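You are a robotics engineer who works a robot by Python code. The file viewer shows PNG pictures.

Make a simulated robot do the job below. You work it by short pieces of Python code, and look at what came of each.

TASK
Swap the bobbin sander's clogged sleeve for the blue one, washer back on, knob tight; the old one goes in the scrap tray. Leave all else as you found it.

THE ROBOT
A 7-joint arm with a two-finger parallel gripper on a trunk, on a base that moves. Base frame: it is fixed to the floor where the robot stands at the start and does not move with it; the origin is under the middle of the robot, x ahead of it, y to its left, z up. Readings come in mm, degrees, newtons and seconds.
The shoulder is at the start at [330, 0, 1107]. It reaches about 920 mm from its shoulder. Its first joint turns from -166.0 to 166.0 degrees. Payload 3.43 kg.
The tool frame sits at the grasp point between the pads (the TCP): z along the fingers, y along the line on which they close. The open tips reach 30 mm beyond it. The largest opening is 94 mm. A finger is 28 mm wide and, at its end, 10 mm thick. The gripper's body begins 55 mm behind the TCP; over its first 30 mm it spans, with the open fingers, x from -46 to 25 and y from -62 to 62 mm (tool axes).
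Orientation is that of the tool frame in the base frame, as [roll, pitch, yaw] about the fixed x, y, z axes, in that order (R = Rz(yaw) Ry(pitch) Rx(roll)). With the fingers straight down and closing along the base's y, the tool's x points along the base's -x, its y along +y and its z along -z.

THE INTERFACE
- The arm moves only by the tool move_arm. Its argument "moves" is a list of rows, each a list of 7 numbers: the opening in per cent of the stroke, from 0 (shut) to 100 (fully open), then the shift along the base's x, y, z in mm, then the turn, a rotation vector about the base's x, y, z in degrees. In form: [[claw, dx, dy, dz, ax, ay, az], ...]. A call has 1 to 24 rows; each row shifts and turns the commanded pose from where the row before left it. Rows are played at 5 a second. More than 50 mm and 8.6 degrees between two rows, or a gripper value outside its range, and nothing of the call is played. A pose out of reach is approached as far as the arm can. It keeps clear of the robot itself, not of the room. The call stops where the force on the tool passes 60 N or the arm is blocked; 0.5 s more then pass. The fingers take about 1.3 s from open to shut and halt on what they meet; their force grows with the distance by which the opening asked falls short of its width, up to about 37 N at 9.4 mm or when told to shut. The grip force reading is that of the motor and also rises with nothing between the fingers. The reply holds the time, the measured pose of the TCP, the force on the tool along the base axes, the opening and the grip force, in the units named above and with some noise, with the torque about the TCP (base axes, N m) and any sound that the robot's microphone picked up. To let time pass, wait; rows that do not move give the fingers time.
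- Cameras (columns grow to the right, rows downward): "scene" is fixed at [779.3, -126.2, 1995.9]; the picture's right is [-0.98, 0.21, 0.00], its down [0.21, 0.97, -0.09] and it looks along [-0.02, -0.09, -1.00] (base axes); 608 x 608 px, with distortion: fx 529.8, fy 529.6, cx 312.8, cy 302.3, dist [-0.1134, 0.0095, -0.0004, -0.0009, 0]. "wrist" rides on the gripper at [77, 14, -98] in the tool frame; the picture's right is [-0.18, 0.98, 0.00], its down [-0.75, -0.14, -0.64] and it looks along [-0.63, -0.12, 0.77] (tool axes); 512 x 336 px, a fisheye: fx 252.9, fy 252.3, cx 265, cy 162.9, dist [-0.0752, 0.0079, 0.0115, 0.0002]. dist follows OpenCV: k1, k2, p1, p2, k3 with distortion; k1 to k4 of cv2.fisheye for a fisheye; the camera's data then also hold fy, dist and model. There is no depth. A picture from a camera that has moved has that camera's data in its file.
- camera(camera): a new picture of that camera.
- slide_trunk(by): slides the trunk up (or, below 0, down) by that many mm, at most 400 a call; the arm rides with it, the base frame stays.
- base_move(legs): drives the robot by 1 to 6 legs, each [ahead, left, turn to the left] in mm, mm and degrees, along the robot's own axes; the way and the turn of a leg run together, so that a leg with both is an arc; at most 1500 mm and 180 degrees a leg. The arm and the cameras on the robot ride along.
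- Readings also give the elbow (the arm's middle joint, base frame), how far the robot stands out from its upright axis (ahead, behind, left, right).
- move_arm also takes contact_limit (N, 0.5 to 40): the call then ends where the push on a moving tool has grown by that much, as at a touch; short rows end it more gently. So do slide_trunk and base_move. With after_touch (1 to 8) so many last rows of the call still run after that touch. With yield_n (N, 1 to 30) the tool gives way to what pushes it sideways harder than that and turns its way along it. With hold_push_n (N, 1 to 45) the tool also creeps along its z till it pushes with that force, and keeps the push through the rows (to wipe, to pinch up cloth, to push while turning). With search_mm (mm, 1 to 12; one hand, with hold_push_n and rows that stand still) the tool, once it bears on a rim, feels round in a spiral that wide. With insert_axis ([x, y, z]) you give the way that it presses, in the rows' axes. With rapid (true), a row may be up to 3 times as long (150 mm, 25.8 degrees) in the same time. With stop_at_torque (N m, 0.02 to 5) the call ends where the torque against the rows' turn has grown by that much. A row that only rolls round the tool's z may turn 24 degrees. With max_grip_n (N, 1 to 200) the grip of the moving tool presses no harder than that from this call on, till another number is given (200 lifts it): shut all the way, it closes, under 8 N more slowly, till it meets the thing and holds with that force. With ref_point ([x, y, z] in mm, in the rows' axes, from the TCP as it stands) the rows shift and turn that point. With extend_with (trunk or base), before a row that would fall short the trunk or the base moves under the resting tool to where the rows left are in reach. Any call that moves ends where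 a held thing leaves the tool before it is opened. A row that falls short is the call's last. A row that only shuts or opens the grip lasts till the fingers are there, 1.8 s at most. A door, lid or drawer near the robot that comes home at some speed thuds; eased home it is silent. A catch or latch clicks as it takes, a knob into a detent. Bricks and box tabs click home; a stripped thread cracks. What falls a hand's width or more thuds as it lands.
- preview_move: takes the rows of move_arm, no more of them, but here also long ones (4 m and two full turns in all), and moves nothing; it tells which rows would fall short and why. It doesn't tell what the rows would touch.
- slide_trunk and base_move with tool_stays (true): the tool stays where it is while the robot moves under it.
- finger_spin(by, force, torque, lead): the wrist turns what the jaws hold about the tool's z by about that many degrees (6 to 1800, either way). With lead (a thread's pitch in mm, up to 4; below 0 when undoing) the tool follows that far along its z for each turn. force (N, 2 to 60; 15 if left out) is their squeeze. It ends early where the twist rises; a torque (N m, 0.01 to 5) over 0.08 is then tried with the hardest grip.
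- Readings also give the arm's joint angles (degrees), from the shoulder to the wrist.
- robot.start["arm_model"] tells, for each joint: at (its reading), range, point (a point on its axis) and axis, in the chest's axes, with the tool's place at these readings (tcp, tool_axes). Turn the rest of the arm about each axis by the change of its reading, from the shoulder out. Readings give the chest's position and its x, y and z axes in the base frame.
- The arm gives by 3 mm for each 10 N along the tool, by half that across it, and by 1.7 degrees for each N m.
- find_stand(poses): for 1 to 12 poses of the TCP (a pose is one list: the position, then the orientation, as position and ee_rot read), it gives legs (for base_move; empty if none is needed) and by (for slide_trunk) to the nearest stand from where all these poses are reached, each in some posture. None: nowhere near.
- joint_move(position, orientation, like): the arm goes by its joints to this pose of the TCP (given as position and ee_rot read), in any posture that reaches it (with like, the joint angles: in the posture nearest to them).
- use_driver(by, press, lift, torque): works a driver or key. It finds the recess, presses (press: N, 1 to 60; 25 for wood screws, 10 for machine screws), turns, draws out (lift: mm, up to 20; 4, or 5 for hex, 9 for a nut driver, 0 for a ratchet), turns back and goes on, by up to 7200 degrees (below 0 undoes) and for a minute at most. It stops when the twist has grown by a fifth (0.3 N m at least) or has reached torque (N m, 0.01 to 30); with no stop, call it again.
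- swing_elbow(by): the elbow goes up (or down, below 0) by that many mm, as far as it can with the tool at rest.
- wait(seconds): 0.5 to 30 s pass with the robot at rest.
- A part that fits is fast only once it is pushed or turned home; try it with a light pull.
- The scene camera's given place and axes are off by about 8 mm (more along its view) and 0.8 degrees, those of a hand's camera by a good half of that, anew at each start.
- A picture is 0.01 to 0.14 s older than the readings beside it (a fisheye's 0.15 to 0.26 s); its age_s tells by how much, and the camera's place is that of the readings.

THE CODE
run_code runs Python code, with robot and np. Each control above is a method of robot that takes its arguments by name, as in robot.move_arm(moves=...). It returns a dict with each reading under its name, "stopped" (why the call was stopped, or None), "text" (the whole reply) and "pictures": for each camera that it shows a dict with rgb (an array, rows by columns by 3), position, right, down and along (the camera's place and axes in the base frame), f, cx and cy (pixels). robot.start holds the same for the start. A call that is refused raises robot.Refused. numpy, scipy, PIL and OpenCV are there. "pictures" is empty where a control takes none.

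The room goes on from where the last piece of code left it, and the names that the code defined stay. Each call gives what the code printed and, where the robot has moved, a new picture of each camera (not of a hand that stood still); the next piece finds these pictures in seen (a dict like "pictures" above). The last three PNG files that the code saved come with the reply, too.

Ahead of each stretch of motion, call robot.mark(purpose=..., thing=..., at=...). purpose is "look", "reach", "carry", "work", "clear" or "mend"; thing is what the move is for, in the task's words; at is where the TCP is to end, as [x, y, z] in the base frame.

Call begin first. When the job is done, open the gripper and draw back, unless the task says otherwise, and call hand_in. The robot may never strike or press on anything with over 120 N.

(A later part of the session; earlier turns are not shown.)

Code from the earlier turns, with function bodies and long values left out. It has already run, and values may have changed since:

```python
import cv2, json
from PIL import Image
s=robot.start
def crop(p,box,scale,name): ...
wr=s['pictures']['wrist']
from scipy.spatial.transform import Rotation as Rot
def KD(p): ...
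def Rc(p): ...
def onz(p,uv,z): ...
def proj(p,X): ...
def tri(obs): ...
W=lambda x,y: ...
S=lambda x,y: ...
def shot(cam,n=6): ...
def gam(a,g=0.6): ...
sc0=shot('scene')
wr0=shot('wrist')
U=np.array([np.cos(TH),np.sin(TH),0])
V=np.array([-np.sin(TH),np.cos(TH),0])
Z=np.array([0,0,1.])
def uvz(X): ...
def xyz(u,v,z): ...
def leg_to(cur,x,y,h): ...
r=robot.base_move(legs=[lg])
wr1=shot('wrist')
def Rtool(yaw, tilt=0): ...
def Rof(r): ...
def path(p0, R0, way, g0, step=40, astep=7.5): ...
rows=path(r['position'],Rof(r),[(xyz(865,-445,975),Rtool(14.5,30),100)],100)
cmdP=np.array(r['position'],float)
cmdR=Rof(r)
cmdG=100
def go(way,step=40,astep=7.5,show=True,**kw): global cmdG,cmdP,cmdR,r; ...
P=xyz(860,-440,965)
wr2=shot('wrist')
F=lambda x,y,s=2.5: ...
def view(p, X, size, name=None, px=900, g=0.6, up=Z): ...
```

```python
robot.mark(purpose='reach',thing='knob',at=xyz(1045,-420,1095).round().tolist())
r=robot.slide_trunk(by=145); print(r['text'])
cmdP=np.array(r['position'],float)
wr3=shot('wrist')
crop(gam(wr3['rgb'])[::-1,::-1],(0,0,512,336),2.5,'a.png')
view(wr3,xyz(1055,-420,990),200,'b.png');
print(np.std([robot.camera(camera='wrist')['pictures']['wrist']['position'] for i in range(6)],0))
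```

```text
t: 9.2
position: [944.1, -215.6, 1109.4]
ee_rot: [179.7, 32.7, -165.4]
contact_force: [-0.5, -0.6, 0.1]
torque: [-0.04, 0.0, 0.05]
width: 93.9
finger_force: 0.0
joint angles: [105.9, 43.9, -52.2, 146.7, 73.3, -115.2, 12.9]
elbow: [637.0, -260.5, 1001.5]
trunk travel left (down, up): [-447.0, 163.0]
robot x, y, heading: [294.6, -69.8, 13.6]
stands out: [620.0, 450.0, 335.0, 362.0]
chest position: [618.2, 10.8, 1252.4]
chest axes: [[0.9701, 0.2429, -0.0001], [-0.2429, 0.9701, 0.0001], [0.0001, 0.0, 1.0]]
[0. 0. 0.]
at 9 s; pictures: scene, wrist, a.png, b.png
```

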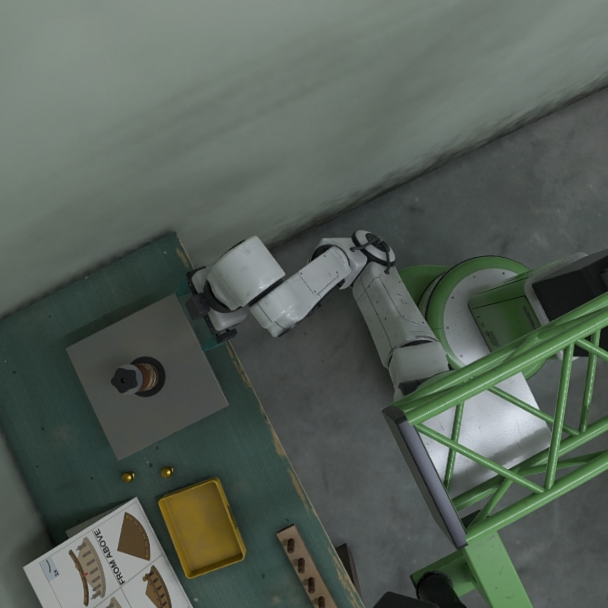

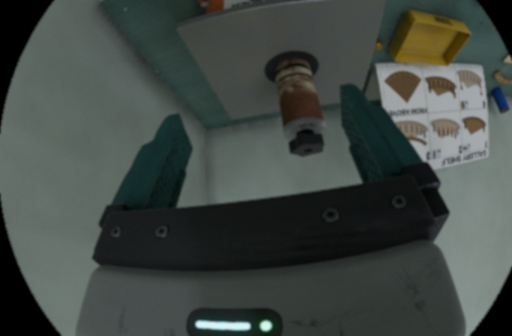

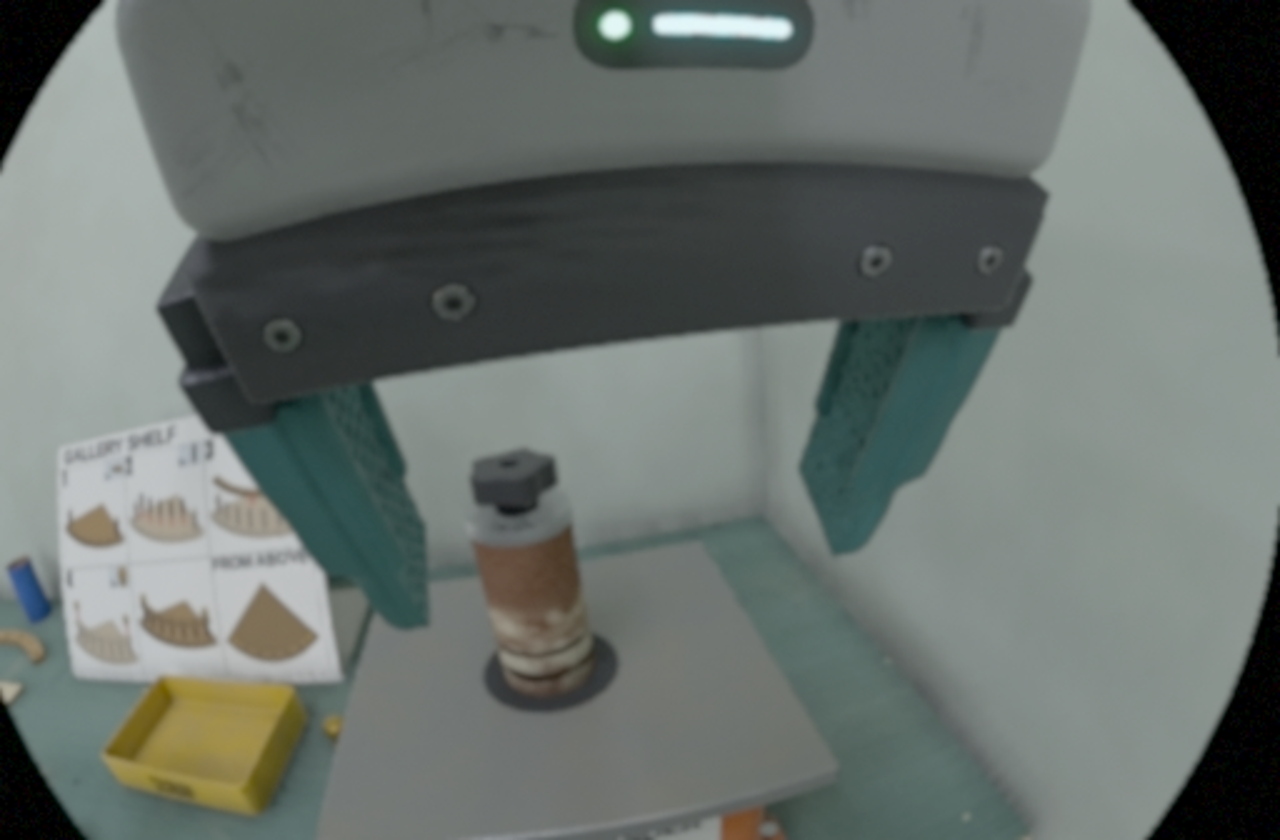

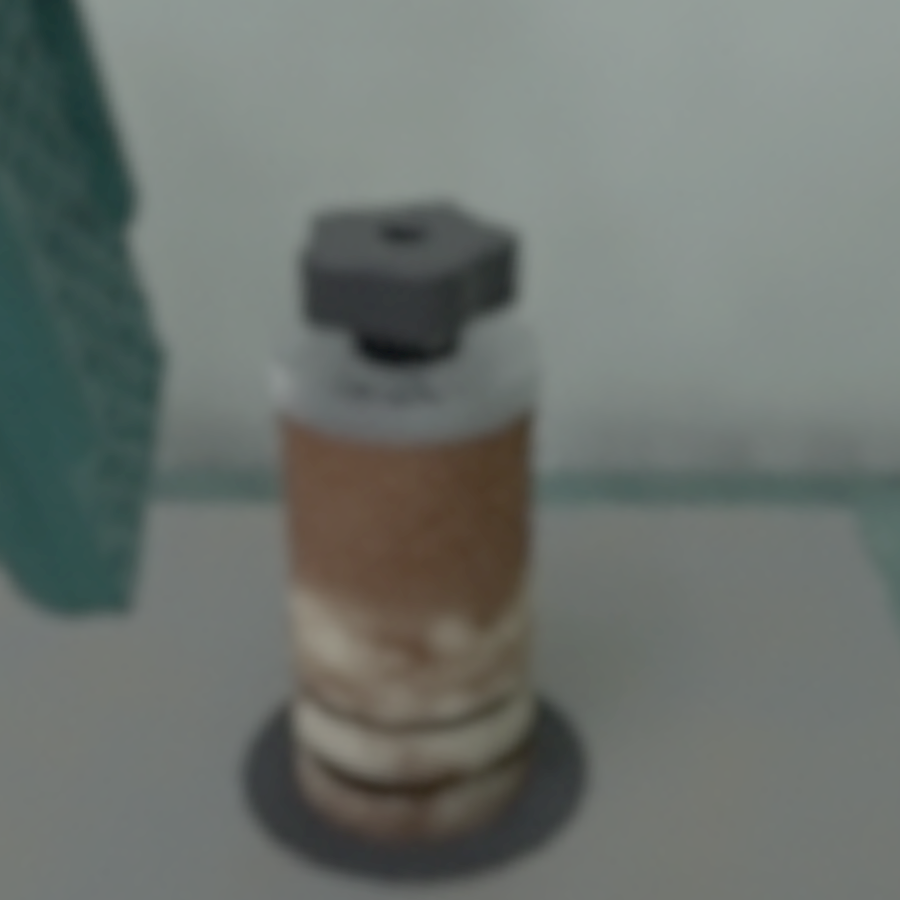

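```python
print(uvz(tri([(sc0,(122.5,380)),(wr3,F(511,463))])[0]),uvz(tri([(wr2,F(506,447)),(wr3,F(551,669))])[0]))
P=xyz(1012,-420,1065)
rows=path(cmdP,cmdR,[(P,Rtool(14.5,20),100)],100)
t=robot.preview_move(moves=rows)['text'];print(t)
if 'every row' in t:
    go([(P,Rtool(14.5,20),100)])
    wr4=shot('wrist',10)
    crop(gam(wr4['rgb'])[::-1,::-1],(0,0,512,336),2.5,'a.png')
    view(wr4,xyz(1055,-418,1015),100,'b.png');
```

```text
[1054.28 -418.   1041.91] [1046.59 -410.62  907.8 ]
every row is in reach
t: 10.8
position: [1083.7, -149.6, 1064.3]
ee_rot: [179.8, 19.8, -165.3]
contact_force: [0.1, -0.9, -0.6]
torque: [0.04, -0.02, 0.03]
width: 93.9
finger_force: 0.0
joint angles: [89.3, 65.7, -75.0, 127.1, 68.1, -98.5, 28.1]
elbow: [739.2, -309.2, 1110.7]
joints allow a turn about the tool's z of: [150.0, -210.0]
trunk travel left (down, up): [-447.0, 163.0]
robot x, y, heading: [294.6, -69.8, 13.6]
stands out: [767.0, 450.0, 335.0, 424.0]
chest position: [618.9, 11.2, 1253.6]
chest axes: [[0.9701, 0.2429, -0.0002], [-0.2429, 0.9701, 0.0001], [0.0002, 0.0, 1.0]]
uvz [1011.72 -416.17 1064.3 ] cmd [1012. -420. 1065.]
at 11 s; pictures: scene, wrist, a.png, b.png
```

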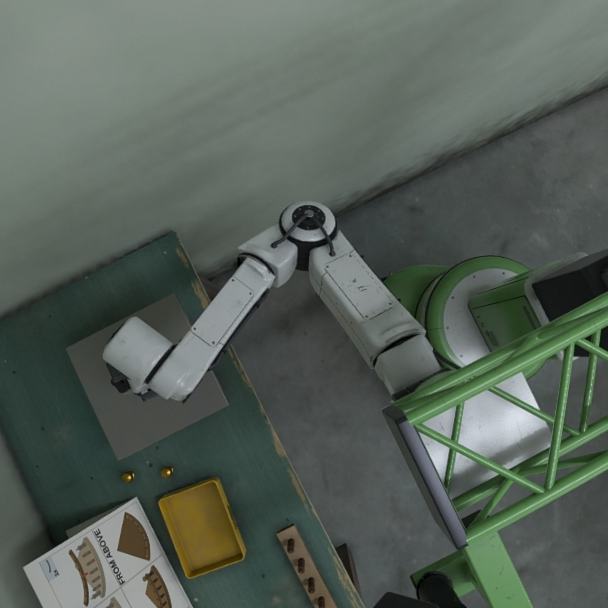

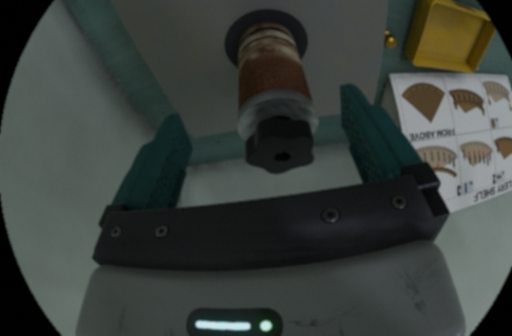

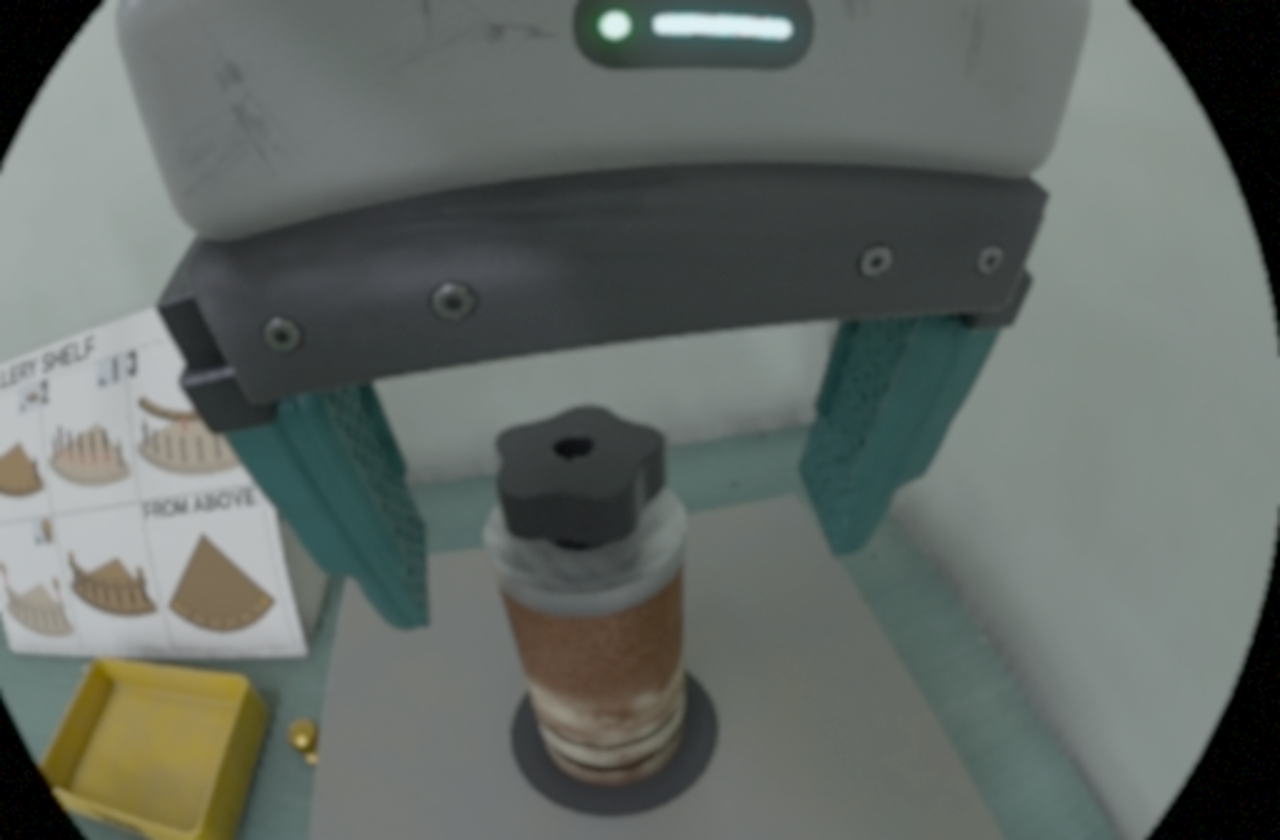

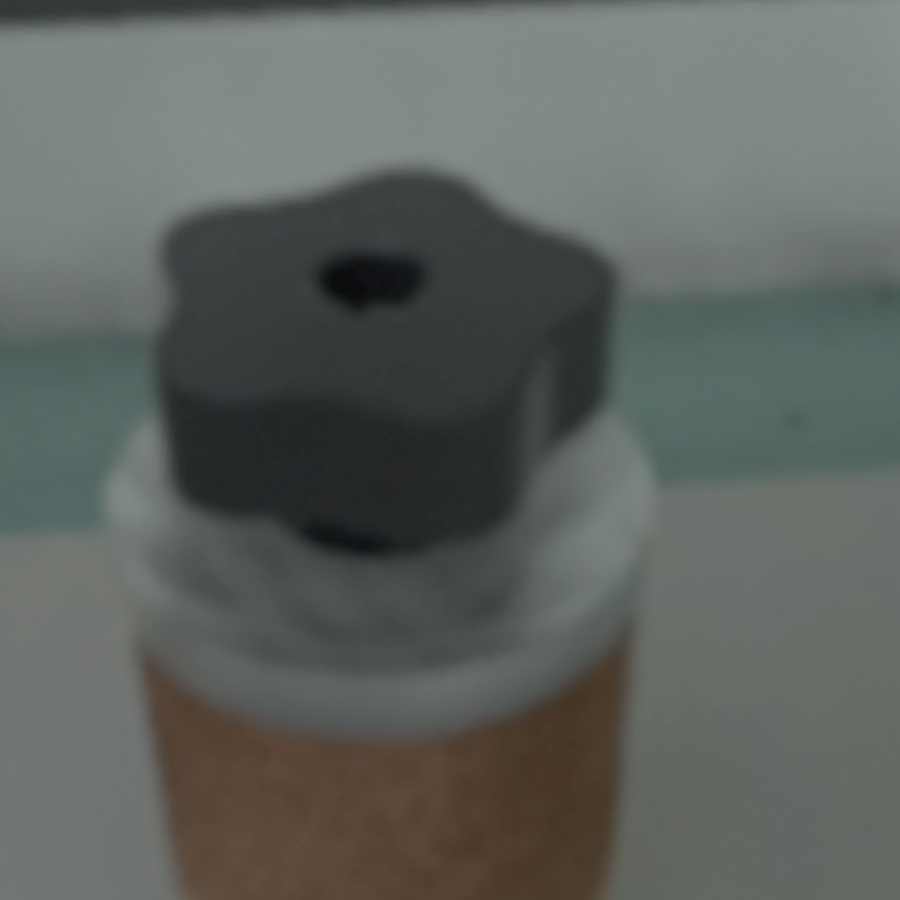

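```python
r4=r
# camera in the tool frame, from the readings
def cam_in_tool(p,rr):
    R=Rof(rr).as_matrix();return R.T@(p['position']-np.array(rr['position'])),R.T@Rc(p)
print(cam_in_tool(wr4,r4),cam_in_tool(r4['pictures']['wrist'],r4) if r4['pictures'] else None,cam_in_tool(wr,s))
tc=np.array([77,14,-98.]);Rct=np.diag([-1.,1,-1])@Rc(wr)
pt=dict(wr4);pt.update(position=tc,right=Rct[:,0],down=Rct[:,1],along=Rct[:,2])
def overlay(p,pts,box,scale,name,g=0.6,rad=2):
    im=np.array(Image.fromarray(gam(p['rgb'],g)).crop(box).resize(((box[2]-box[0])*scale,(box[3]-box[1])*scale),Image.BICUBIC))
    if len(pts):
        for q in proj(p,np.array(pts).reshape(-1,3)):
            cv2.circle(im,(int(round((q[0]+.5-box[0])*scale-.5)),int(round((q[1]+.5-box[1])*scale-.5))),rad,(255,0,0),-1)
    Image.fromarray(im).save(name)
pts=[(x,y,z) for x in(-14,14) for y in (-57,-47,47,57) for z in (30,0)]
pt['rgb']=wr0['rgb']
overlay(pt,pts,(110,90,220,215),8,'a.png');overlay(pt,pts,(320,70,430,195),8,'b.png')
```

```text
(array([ 76.72,  14.13, -95.7 ]), array([[-0.18, -0.75, -0.63],
       [ 0.98, -0.14, -0.12],
       [-0.  , -0.64,  0.77]])) None (array([ 76.4,  14.4, -95.6]), array([[-0.18, -0.75, -0.63],
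       [ 0.98, -0.14, -0.12],
       [ 0.  , -0.64,  0.77]]))
at 11 s; pictures: a.png, b.png
```

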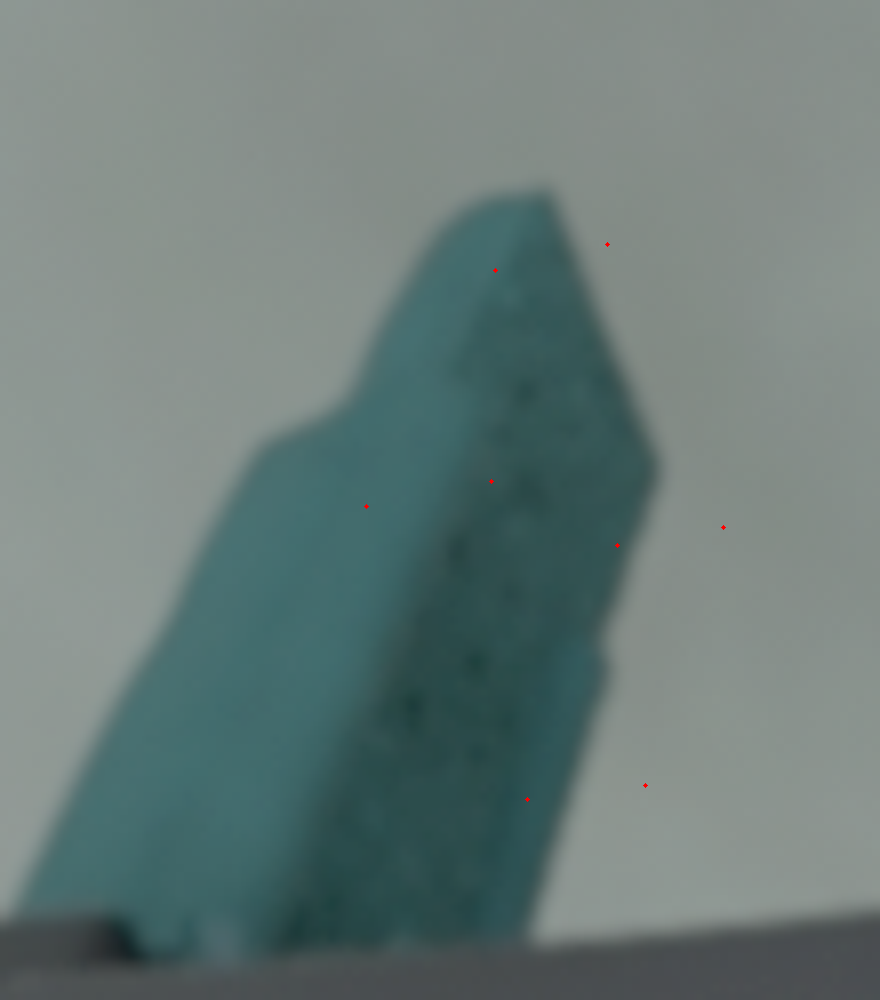

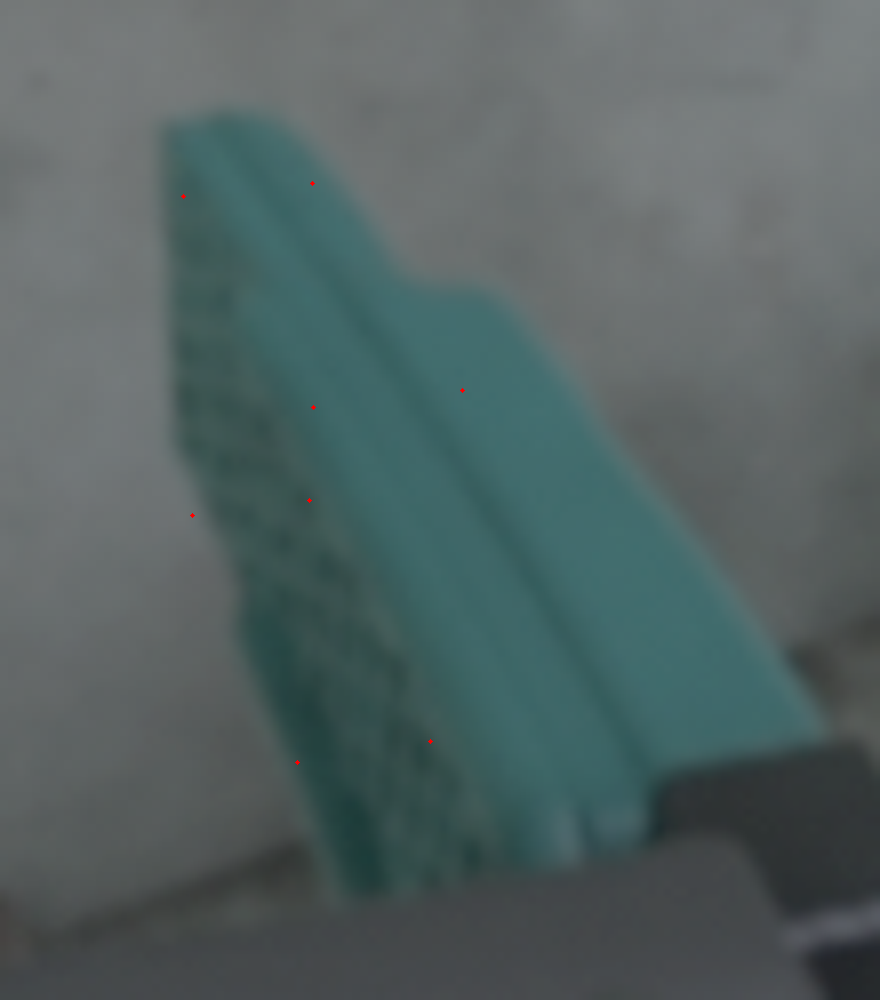

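```python
from scipy.optimize import least_squares
from scipy.ndimage import map_coordinates, gaussian_filter1d
tc=np.array([76.55,14.25,-95.65])
u_,_,vt=np.linalg.svd(Rct);Rct=u_@vt
def setcam(p,o,R):
    q=dict(p);q.update(position=o,right=R[:,0],down=R[:,1],along=R[:,2]);return q
def corr(p,c,dp=None):
    R=Rc(p);o=p['position']+R@c[:3];R=R@Rot.from_rotvec(np.radians(c[3:6])).as_matrix()
    if dp is not None: o=o+dp[:3];R=Rot.from_rotvec(np.radians(dp[3:])).as_matrix()@R
    return setcam(p,o,R)
pt=setcam(wr0,tc,Rct)
A_=lambda x,y:(110+(x+.5)/8-.5,90+(y+.5)/8-.5);B_=lambda x,y:(320+(x+.5)/8-.5,70+(y+.5)/8-.5)
fobs=np.array([A_(550,185),A_(661,468),B_(161,120),B_(175,447)])
cams={'s':sc0,1:wr1,2:wr2,3:wr3,4:wr4}
feats={'FL':{'s':S(686,553),2:F(181,603)},
'FR':{'s':S(526,221),3:F(838,765)},
'BR':{'s':S(197,385),2:F(686,366),3:F(701,543)},
'hole':{'s':(122.5,379.8),3:F(511,463),4:F(573,447)},
'sp1':{'s':S(495,97),1:(630/2.5-.5,429/2.5-.5),2:F(1028,668),3:F(966,817)},
'sp2':{'s':S(260,173),2:F(907,522),3:F(887,660)},
'sp3':{'s':S(43,457),4:F(735,483)},
'shBR':{'s':S(410,830),3:F(342,681),4:F(307,657)},
'shBL':{1:(422+520/8-.5,120+555/8-.5),2:F(27,582),3:F(73,678),4:F(10,652)},
'apex':{'s':S(353,990),3:F(266,582),4:F(203,534)},
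'brass':{'s':S(381,773),3:F(333,727),4:F(303,735)},
}
def bundle(extra=None,xe0=[],verbose=True):
    names=list(feats);wk=[k for k in cams if k!='s']
    X0=[tri([(cams[k],uv) for k,uv in feats[n].items()])[0] for n in names]
    x0=np.r_[np.zeros(12),30,14,47,np.zeros(6*len(wk)),np.ravel(X0),xe0]
    def un(x):
        cw,cs=x[:6],x[6:12];dp=x[15:15+6*len(wk)].reshape(-1,6);i=15+6*len(wk)
        C={k:corr(cams[k],cw,dp[j]) for j,k in enumerate(wk)};C['s']=corr(sc0,cs)
        return cw,cs,dp,C,x[i:i+3*len(names)].reshape(-1,3),x[i+3*len(names):]
    def res(x):
        cw,cs,dp,C,X,xe=un(x);zt,hw,hy=x[12:15]
        e=[cw/[3,3,3,.4,.4,.4],cs/[6,6,10,.7,.7,.7],[(zt-30)/1.5,(hw-14)/.5,(hy-47)/.4],(dp/[.5,.5,.5,.08,.08,.08]).ravel()]
        e.append(((proj(corr(pt,cw),[(hw,-hy,zt),(-hw,-hy,zt),(hw,hy,zt),(-hw,hy,zt)])-fobs)/.5).ravel())
        for n,Xn in zip(names,X):
            for k,uv in feats[n].items(): e.append((proj(C[k],Xn)-uv)/.5)
        if extra: e.append(extra(C,xe))
        return np.concatenate(e)
    o=least_squares(res,x0,loss='soft_l1',f_scale=2)
    cw,cs,dp,C,X,xe=un(o.x);sd=np.sqrt(np.diag(np.linalg.inv(o.jac.T@o.jac)))
    if verbose:
        print('cost',o.cost,'cw',cw,sd[:6],'cs',cs,'finger',o.x[12:15]);print('cam in tool',corr(pt,cw)['position']);print(dp)
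        for n,Xn in zip(names,X): print(n,uvz(Xn),[np.round(proj(C[k],Xn)-uv,1).tolist() for k,uv in feats[n].items()])
        if len(xe): print(xe,sd[-len(xe):])
    return cw,cs,C,dict(zip(names,X)),xe
cw,cs,C,XF,_=bundle()
```

```text
cost 162.3534277408084 cw [ 1.38  5.29  2.89 -0.14  0.53  0.13] [0.56 1.   1.33 0.2  0.19 0.15] cs [ 1.61  3.77 -2.78 -0.26  0.49 -0.69] finger [29.75 13.6  47.22]
cam in tool [ 70.48  14.51 -96.83]
[[-0.02  0.08 -0.01  0.    0.01  0.04]
 [ 0.05 -0.29  0.19  0.02 -0.03 -0.03]
 [-0.32  0.34 -0.17  0.03  0.07  0.04]
 [ 0.29 -0.16 -0.02 -0.02 -0.03 -0.03]]
FL [ 917.62 -282.59  914.86] [[0.2, 0.1], [-0.1, 0.0]]
FR [ 918.48 -534.3   921.79] [[-0.0, -0.1], [0.1, 0.0]]
BR [1177.02 -533.74  914.84] [[0.1, 0.3], [-0.7, 0.1], [0.4, -0.0]]
hole [1047.77 -407.89 1049.6 ] [[-0.0, 0.1], [0.3, -0.0], [-0.2, 0.0]]
sp1 [ 926.07 -661.68  782.17] [[-0.3, 0.2], [0.2, 0.1], [-0.0, -0.1], [-0.3, -0.2]]
sp2 [1118.05 -690.49  784.27] [[-0.1, -0.1], [0.2, 0.3], [-0.1, -0.5]]
sp3 [1364.99 -563.05  793.08] [[-0.0, -0.2], [0.2, 0.0]]
shBR [1224.7  -181.09  784.8 ] [[-0.1, -0.0], [0.1, 0.1], [-0.0, -0.2]]
shBL [1227.15  254.28  777.56] [[0.1, -0.3], [0.5, 0.1], [-0.1, 0.4], [-0.5, -0.1]]
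apex [1274.78 -107.43  879.47] [[-0.7, -0.3], [1.0, -0.1], [0.0, -0.3]]
brass [1146.61 -193.76  789.91] [[36.7, 0.1], [-1.1, -0.1], [0.1, 1.2]]
at 11 s; pictures: none, as the robot has not moved
```

```python
feats['brass']['s']=S(499,757)
cw,cs,C,XF,_=bundle()
def circ(c,rad,a): a=np.radians(np.atleast_1d(a));return np.array(c)+rad*(np.cos(a)[:,None]*U+np.sin(a)[:,None]*V)
h=XF['hole'];zt=np.mean([XF[k][2] for k in('FL','FR','BR')])
aa=np.arange(0,360,6)
pts=np.vstack([circ([h[0],h[1],zt],42,aa),circ([h[0],h[1],zt+100],28.5,aa),circ([h[0],h[1],zt+108],28.5,aa),circ(h,24,aa)])
overlay(C[4],pts,(205,0,345,185),6,'a.png',rad=1);overlay(C[3],pts,(250,40,345,165),8,'b.png',rad=1);overlay(C['s'],pts,(100,345,175,410),12,'c.png',rad=1)
```

```text
cost 16.506662709337558 cw [ 1.51  5.41  3.01 -0.07  0.48  0.12] [0.56 1.   1.33 0.19 0.18 0.15] cs [ 3.75  3.02 -6.53 -0.36  0.41 -0.54] finger [29.87 13.6  47.23]
cam in tool [ 70.3   14.62 -96.81]
[[ 0.    0.07  0.03  0.01 -0.    0.04]
 [ 0.04 -0.27  0.12  0.02 -0.02 -0.03]
 [-0.21  0.37 -0.2   0.03  0.05  0.04]
 [ 0.19 -0.2   0.04 -0.04 -0.01 -0.03]]
FL [ 918.85 -281.57  913.95] [[0.1, 0.1], [-0.1, 0.0]]
FR [ 918.92 -534.59  921.04] [[-0.0, -0.2], [0.1, 0.0]]
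BR [1179.11 -534.54  913.52] [[0.1, 0.3], [-0.8, 0.0], [0.4, 0.1]]
hole [1049.15 -407.96 1048.65] [[0.1, 0.0], [0.2, -0.2], [-0.1, 0.1]]
sp1 [ 926.25 -662.25  781.24] [[-0.2, 0.1], [0.1, 0.2], [0.0, -0.1], [-0.3, -0.2]]
sp2 [1119.57 -691.94  782.42] [[-0.1, -0.2], [0.2, 0.2], [-0.0, -0.4]]
sp3 [1370.15 -565.35  788.06] [[-0.0, -0.2], [0.2, 0.0]]
shBR [1228.47 -179.38  780.8 ] [[0.2, 0.0], [0.1, -0.1], [-0.2, 0.3]]
shBL [1226.68  253.2   777.13] [[0.1, -0.2], [0.5, 0.1], [-0.1, 0.3], [-0.5, -0.1]]
apex [1278.74 -105.34  876.54] [[-0.3, -0.2], [1.0, -0.2], [-0.2, 0.1]]
brass [1133.66 -202.06  802.84] [[0.1, 0.2], [-1.0, 0.4], [0.4, -0.3]]
at 11 s; pictures: a.png, b.png, c.png
```

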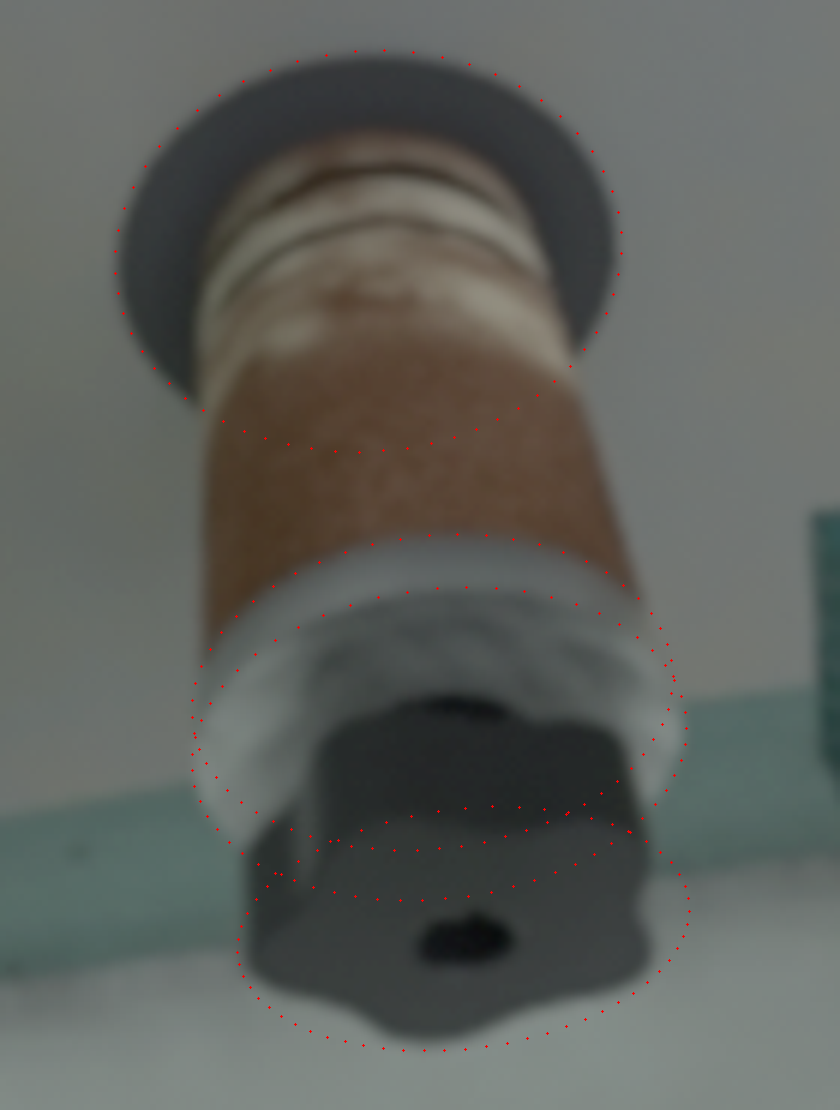

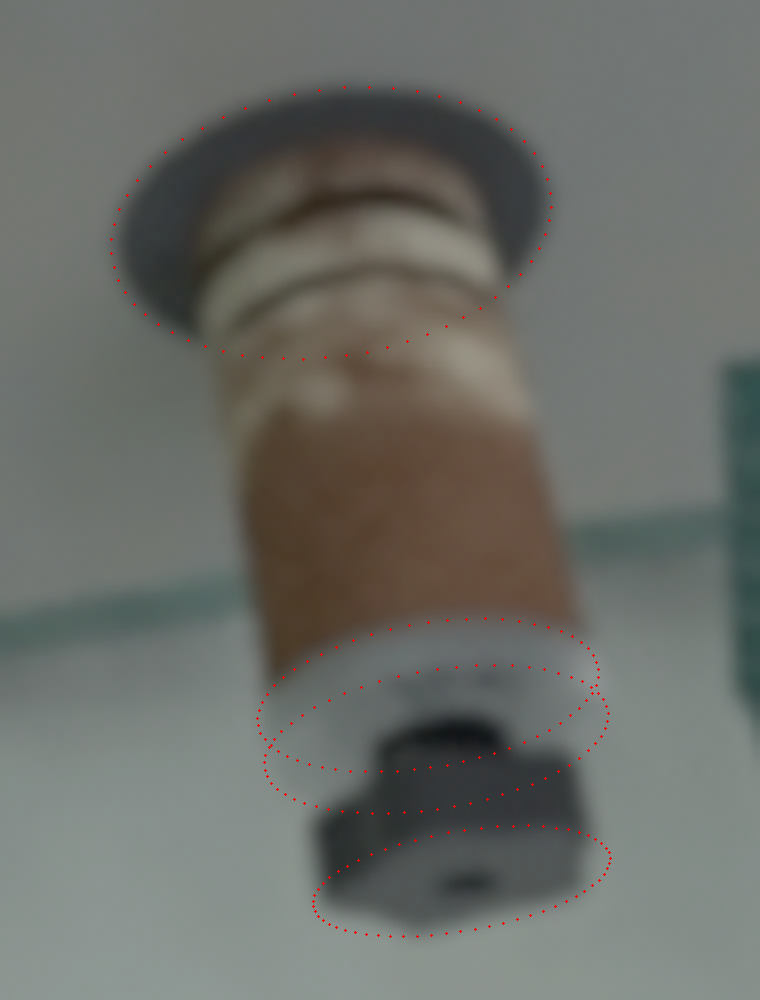

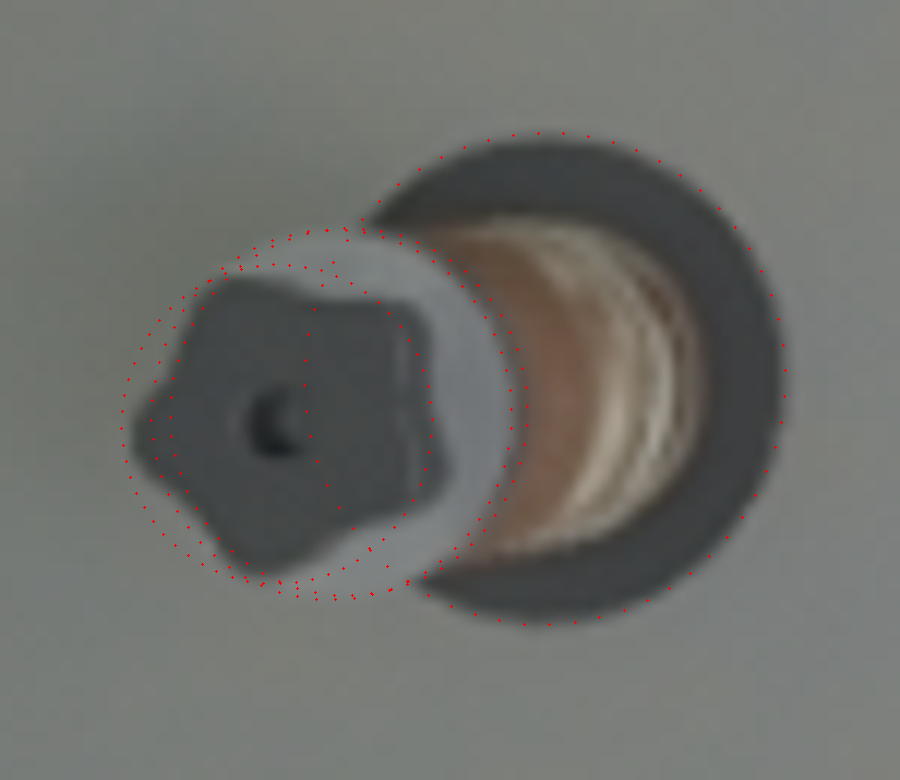

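```python
def edges(p,fun,ts,w=3,minc=3):
    # subpixel edge points along the projected curve fun(t)
    img=p['rgb'].astype(float);out=[]
    for t in ts:
        a=proj(p,fun(t))[0];b=proj(p,fun(t+.2))[0];d=(b-a)/np.linalg.norm(b-a);n=np.array([-d[1],d[0]])
        ss=np.arange(-w-2,w+2.01,.1);pr=0
        if not(3<a[0]<img.shape[1]-4 and 3<a[1]<img.shape[0]-4): continue
        for k in(-.7,0,.7):
            q=a+ss[:,None]*n+k*d
            pr=pr+np.stack([map_coordinates(img[...,c],[q[:,1],q[:,0]],order=1,mode='nearest') for c in range(3)],1)/3
        g=np.linalg.norm(gaussian_filter1d(pr,7,axis=0,order=1),axis=1)*10;g[np.abs(ss)>w]=0
        i=g.argmax()
        if g[i]>minc and abs(ss[i])<w-.15: out.append(a+ss[i]*n)
    return np.array(out)
def cres(p,uv,c,rad,n=None):
    # signed pixel distance of uv from the projected circle
    if len(uv)==0: return np.zeros(0)
    X=onz(p,uv,c[2])-c;a=np.degrees(np.arctan2(X@V,X@U))
    q=proj(p,circ(c,rad,a));d=proj(p,circ(c,rad,a+.2))-q;d/=np.linalg.norm(d,axis=1)[:,None]
    return (uv-q)[:,0]*d[:,1]-(uv-q)[:,1]*d[:,0]
def at(z,h=None):
    h=XF['hole'] if h is None else h
    return np.array([h[0],h[1],z])
Er={k:edges(C[k],lambda t:circ(at(916),41,t),np.arange(75,286,10)) for k in('s',2,3,4)}
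Ew={k:edges(C[k],lambda t:circ(at(1016),28.3,t),np.arange(120,241,10)) for k in(3,4)}
Eh={4:edges(C[4],lambda t:circ(at(1048.6),5,t),np.arange(0,360,30),w=2)}
def extra(C,xe):
    c=xyz(xe[0],xe[1],0)
    return np.concatenate([cres(C[k],e,c+Z*xe[2],xe[3]) for k,e in Er.items()]+[cres(C[k],e,c+Z*xe[4],xe[5]) for k,e in Ew.items()]+[cres(C[k],e,c+Z*xe[6],xe[7]) for k,e in Eh.items()])/.5
cw,cs,C,XF,xe=bundle(extra,[1049,-408,916,41,1016,28.3,1048.6,5])
def topview(p,c,size,name,px=800,g=0.5):
    j,i=np.meshgrid(np.arange(px),np.arange(px));k=size/px
    Pw=np.array(c)-((j-(px-1)/2)*k)[...,None]*V-((i-(px-1)/2)*k)[...,None]*U
    m=proj(p,Pw.reshape(-1,3)).reshape(px,px,2).astype(np.float32)
    im=gam(cv2.remap(p['rgb'],m[...,0],m[...,1],cv2.INTER_CUBIC),g).copy()
    for a in np.arange(-size//20*10,size/2,10):
        for b in np.arange(-size//20*10,size/2,10): cv2.circle(im,(int(px/2+a/k),int(px/2+b/k)),3 if a==b==0 else 1,(255,0,0),-1)
    Image.fromarray(im).save(name)
topview(C[4],xyz(xe[0],xe[1],xe[6]),80,'a.png');topview(C['s'],xyz(xe[0],xe[1],xe[6]),80,'b.png')
```

```text
cost 37.60927357512115 cw [ 1.58  5.32  3.2  -0.06  0.44  0.2 ] [0.38 0.92 1.31 0.15 0.13 0.1 ] cs [ 1.43  4.73 -7.73 -0.28  0.51 -0.54] finger [30.   13.59 47.2 ]
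cam in tool [ 70.23  14.67 -96.6 ]
[[-0.    0.08  0.04  0.01 -0.01  0.04]
 [ 0.44 -0.79  0.18  0.03 -0.02 -0.07]
 [-0.52  0.43 -0.1   0.    0.04  0.05]
 [ 0.06  0.11 -0.13  0.    0.   -0.03]]
FL [ 919.92 -281.87  913.8 ] [[-0.0, -0.0], [0.0, -0.0]]
FR [ 919.97 -535.19  919.24] [[-0.0, -0.3], [0.2, 0.0]]
BR [1179.82 -535.12  913.1 ] [[0.1, 0.1], [-0.4, -0.1], [0.3, 0.2]]
hole [1050.31 -407.74 1047.75] [[0.2, 0.2], [0.3, -0.5], [-0.2, 0.3]]
sp1 [ 926.34 -662.65  780.79] [[-0.0, 0.1], [0.1, 0.2], [0.2, -0.1], [-0.4, 0.0]]
sp2 [1119.98 -692.65  781.74] [[-0.1, -0.3], [0.4, 0.2], [-0.1, -0.3]]
sp3 [1371.35 -565.69  786.36] [[-0.0, -0.1], [0.1, 0.0]]
shBR [1228.55 -179.38  781.09] [[0.3, 0.1], [0.1, -0.0], [-0.3, 0.3]]
shBL [1226.75  251.33  778.47] [[0.2, -0.2], [0.7, 0.0], [-0.2, 0.4], [-0.6, -0.2]]
apex [1279.04 -105.4   876.72] [[-0.2, -0.2], [1.0, -0.2], [-0.3, 0.1]]
brass [1133.8  -201.95  803.17] [[0.2, 0.3], [-0.9, 0.5], [0.2, -0.3]]
[1050.04 -407.72  914.91   41.59 1016.04   29.26 1047.61    5.1 ] [1.28 0.52 1.33 0.19 1.28 0.48 1.23 0.13]
at 11 s; pictures: a.png, b.png
```

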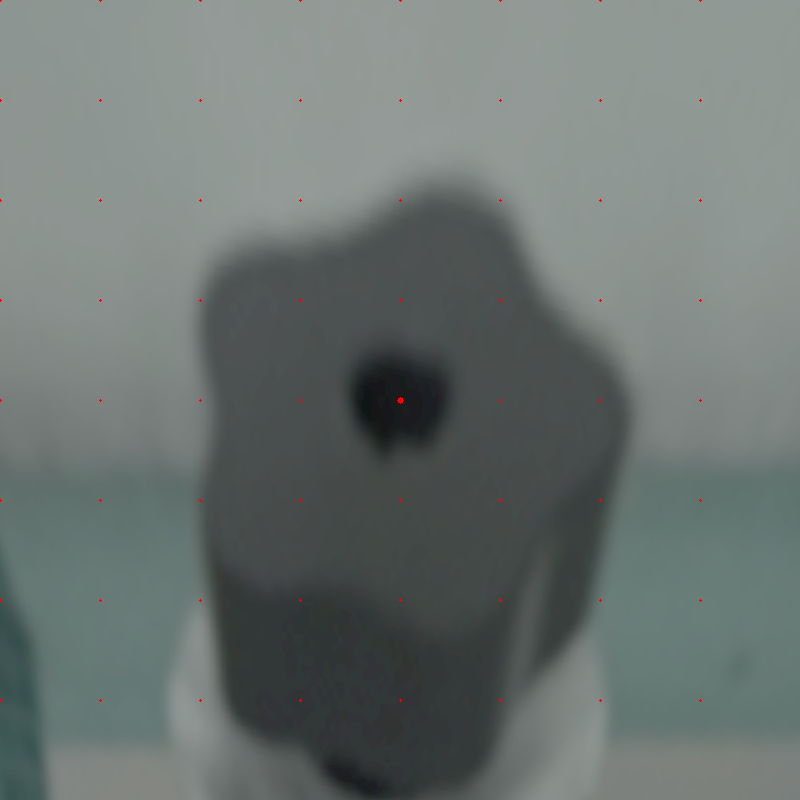

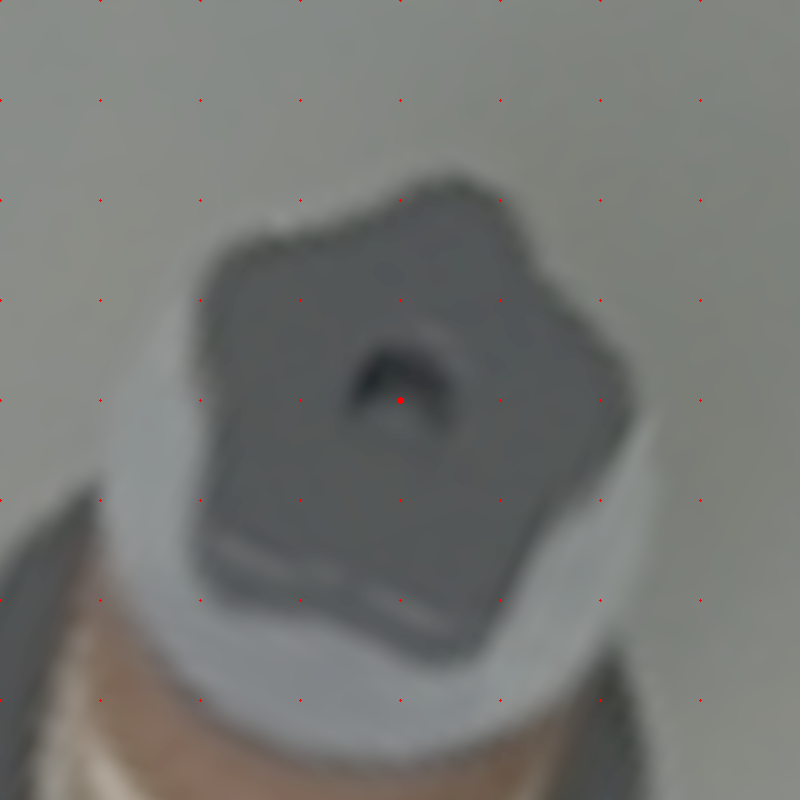

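```python
AX=xyz(1050,-407.7,0)
ty=lambda yaw:np.array([-np.sin(np.radians(yaw)),np.cos(np.radians(yaw)),0])
cmdP=np.array(r['position'],float);cmdR=Rof(r)
Y0=-93.;ZK=1059.5
P=AX+Z*ZK+1.5*ty(Y0)
way=[(AX+Z*1066,Rtool(-25),100),(P,Rtool(Y0),66)]
t=robot.preview_move(moves=path(cmdP,cmdR,way,100,astep=8.4))['text'];print(t)
if 'every row' in t:
    robot.mark(purpose='reach',thing='knob',at=P.round().tolist())
    go(way,astep=8.4)
    wr5=shot('wrist');r5=r
    p=corr(wr5,cw)
    topview(p,AX+Z*1047.6,80,'a.png')
    overlay(p,np.vstack([circ(AX+Z*1016,29,aa),circ(AX+Z*1024,29,aa),circ(AX+Z*1047.6,5,aa)]),(170,0,350,170),6,'b.png',rad=1)
```

```text
every row is in reach
t: 14.3
position: [1120.7, -134.1, 1060.6]
ee_rot: [179.8, 0.1, 86.8]
contact_force: [0.4, 0.2, 0.5]
torque: [0.02, 0.0, 0.02]
width: 62.0
finger_force: 0.0
joint angles: [76.9, 85.9, -84.5, 109.5, 87.8, -96.5, 139.6]
elbow: [821.4, -303.9, 1230.1]
joints allow a turn about the tool's z of: [30.0, -310.0]
trunk travel left (down, up): [-447.0, 163.0]
robot x, y, heading: [294.6, -69.8, 13.6]
stands out: [841.0, 450.0, 335.0, 425.0]
chest position: [618.8, 11.0, 1252.7]
chest axes: [[0.9701, 0.2429, -0.0002], [-0.2429, 0.9701, 0.0001], [0.0002, -0.0001, 1.0]]
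uvz [1051.43 -410.43 1060.6 ] cmd [1051.43 -408.15 1059.5 ]
at 14 s; pictures: scene, wrist, a.png, b.png
```

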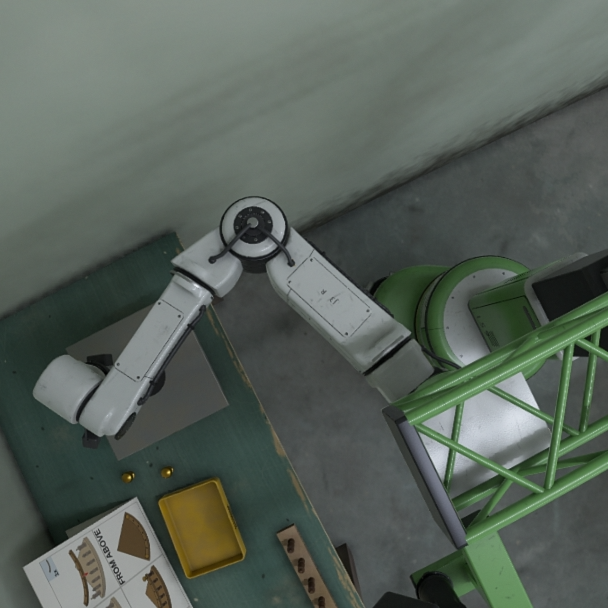

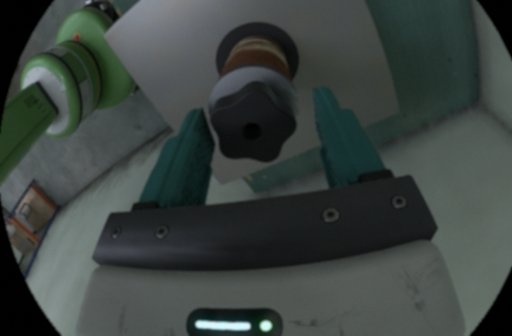

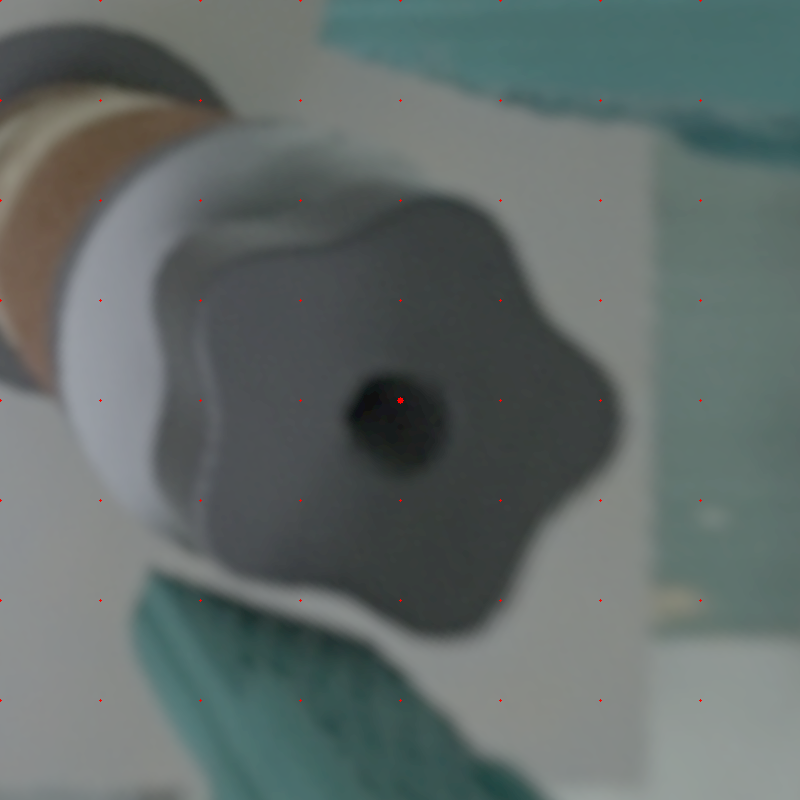

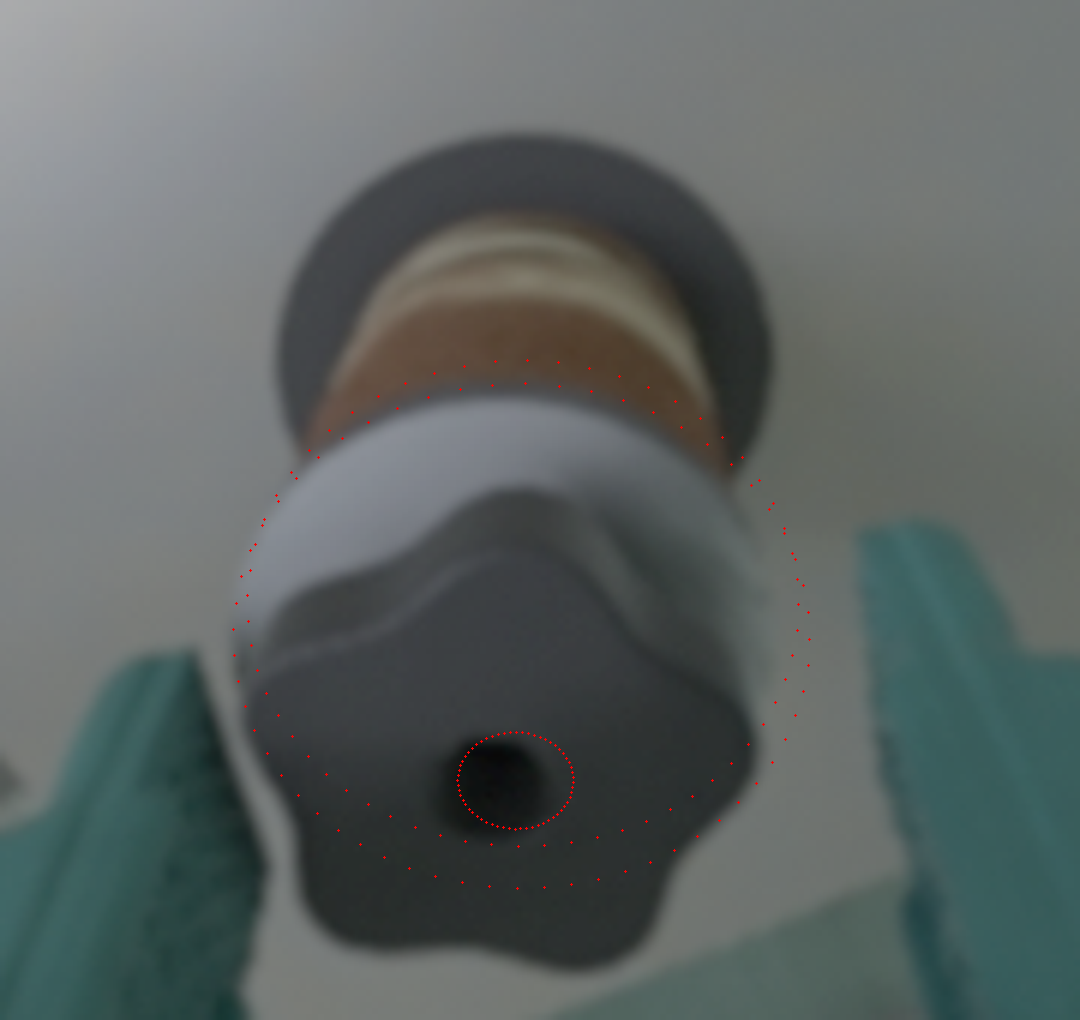

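```python
cams[5]=wr5
AXt=AX-2*U
Er[5]=edges(p,lambda t:circ(AXt+Z*915,41.5,t),np.arange(-20,180,10))
Eh[5]=edges(p,lambda t:circ(AXt+Z*1047.6,5,t),np.arange(0,360,30),w=2)
feats['FL'][5]=(104.3,34.2)
print(proj(p,XF['FL']),proj(p,XF['BR']),proj(p,XF['sp1']),proj(p,AX+Z*1047.6-11.8*U-31.3*V))
feats['sp1'][5]=tuple(proj(p,AX+Z*1047.6-11.8*U-31.3*V))
cw,cs,C,XF,xe=bundle(extra,[1049,-408,916,41,1016,28.3,1048.6,5])
print(proj(corr(pt,cw),[(13.6,-31.2,30),(-13.6,-31.2,30),(13.6,31.2,30)]),[(170+197/6-.5,648/6-.5),(170+270/6-.5,865/6-.5),(170+859/6-.5,528/6-.5)])
```

```text
[102.22  37.03] [401.27 109.55] [266.6  176.47] [264.02 176.43]
cost 55.08119994543277 cw [ 1.82  5.83  1.3  -0.04  0.39  0.12] [0.33 0.84 1.09 0.12 0.11 0.09] cs [-0.63  4.52 -8.72 -0.31  0.72 -0.36] finger [29.75 13.73 47.71]
cam in tool [ 71.    15.06 -98.39]
[[-0.06  0.22 -0.03  0.04  0.02  0.06]
 [ 0.53 -0.81  0.16  0.02 -0.04 -0.06]
 [-0.48  0.55 -0.1   0.03  0.05  0.04]
 [-0.22 -0.02 -0.56  0.04  0.03 -0.07]
 [ 0.23 -0.08  0.5  -0.01  0.07  0.07]]
FL [ 921.19 -279.62  912.68] [[-0.6, 1.2], [-0.3, -0.3], [-0.4, 0.3]]
FR [ 917.47 -534.46  921.32] [[-0.0, -0.4], [0.2, 0.0]]
BR [1176.94 -534.85  914.49] [[0.1, 0.2], [-0.5, -0.1], [0.3, 0.2]]
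hole [1048.73 -407.6  1048.52] [[0.3, 0.2], [0.2, -0.6], [-0.2, 0.3]]
sp1 [ 922.86 -660.57  784.33] [[0.0, 0.1], [0.6, -0.0], [0.1, -0.2], [-0.3, -0.3], [0.6, 0.7]]
sp2 [1115.9  -691.24  784.65] [[-0.1, -0.3], [0.4, 0.2], [-0.1, -0.4]]
sp3 [1367.02 -565.42  788.62] [[-0.0, -0.0], [0.0, 0.0]]
shBR [1227.05 -179.48  781.35] [[0.4, 0.1], [0.1, -0.0], [-0.3, 0.3]]
shBL [1226.17  252.95  777.61] [[0.1, -0.1], [0.8, 0.0], [-0.2, 0.4], [-0.7, -0.1]]
apex [1277.9  -105.69  876.9 ] [[-0.0, -0.1], [0.9, -0.2], [-0.5, 0.2]]
brass [1132.43 -201.8   803.29] [[0.3, 0.3], [-0.9, 0.5], [0.2, -0.2]]
[1047.94 -407.61  916.     41.49 1017.04   29.08 1048.67    5.14] [0.5  0.42 1.09 0.17 1.12 0.46 1.08 0.08]
[[203.22 106.75]
 [216.22 143.76]
 [311.19  87.99]] [(202.33333333333334, 107.5), (214.5, 143.66666666666666), (312.66666666666663, 87.5)]
at 14 s; pictures: none, as the robot has not moved
```

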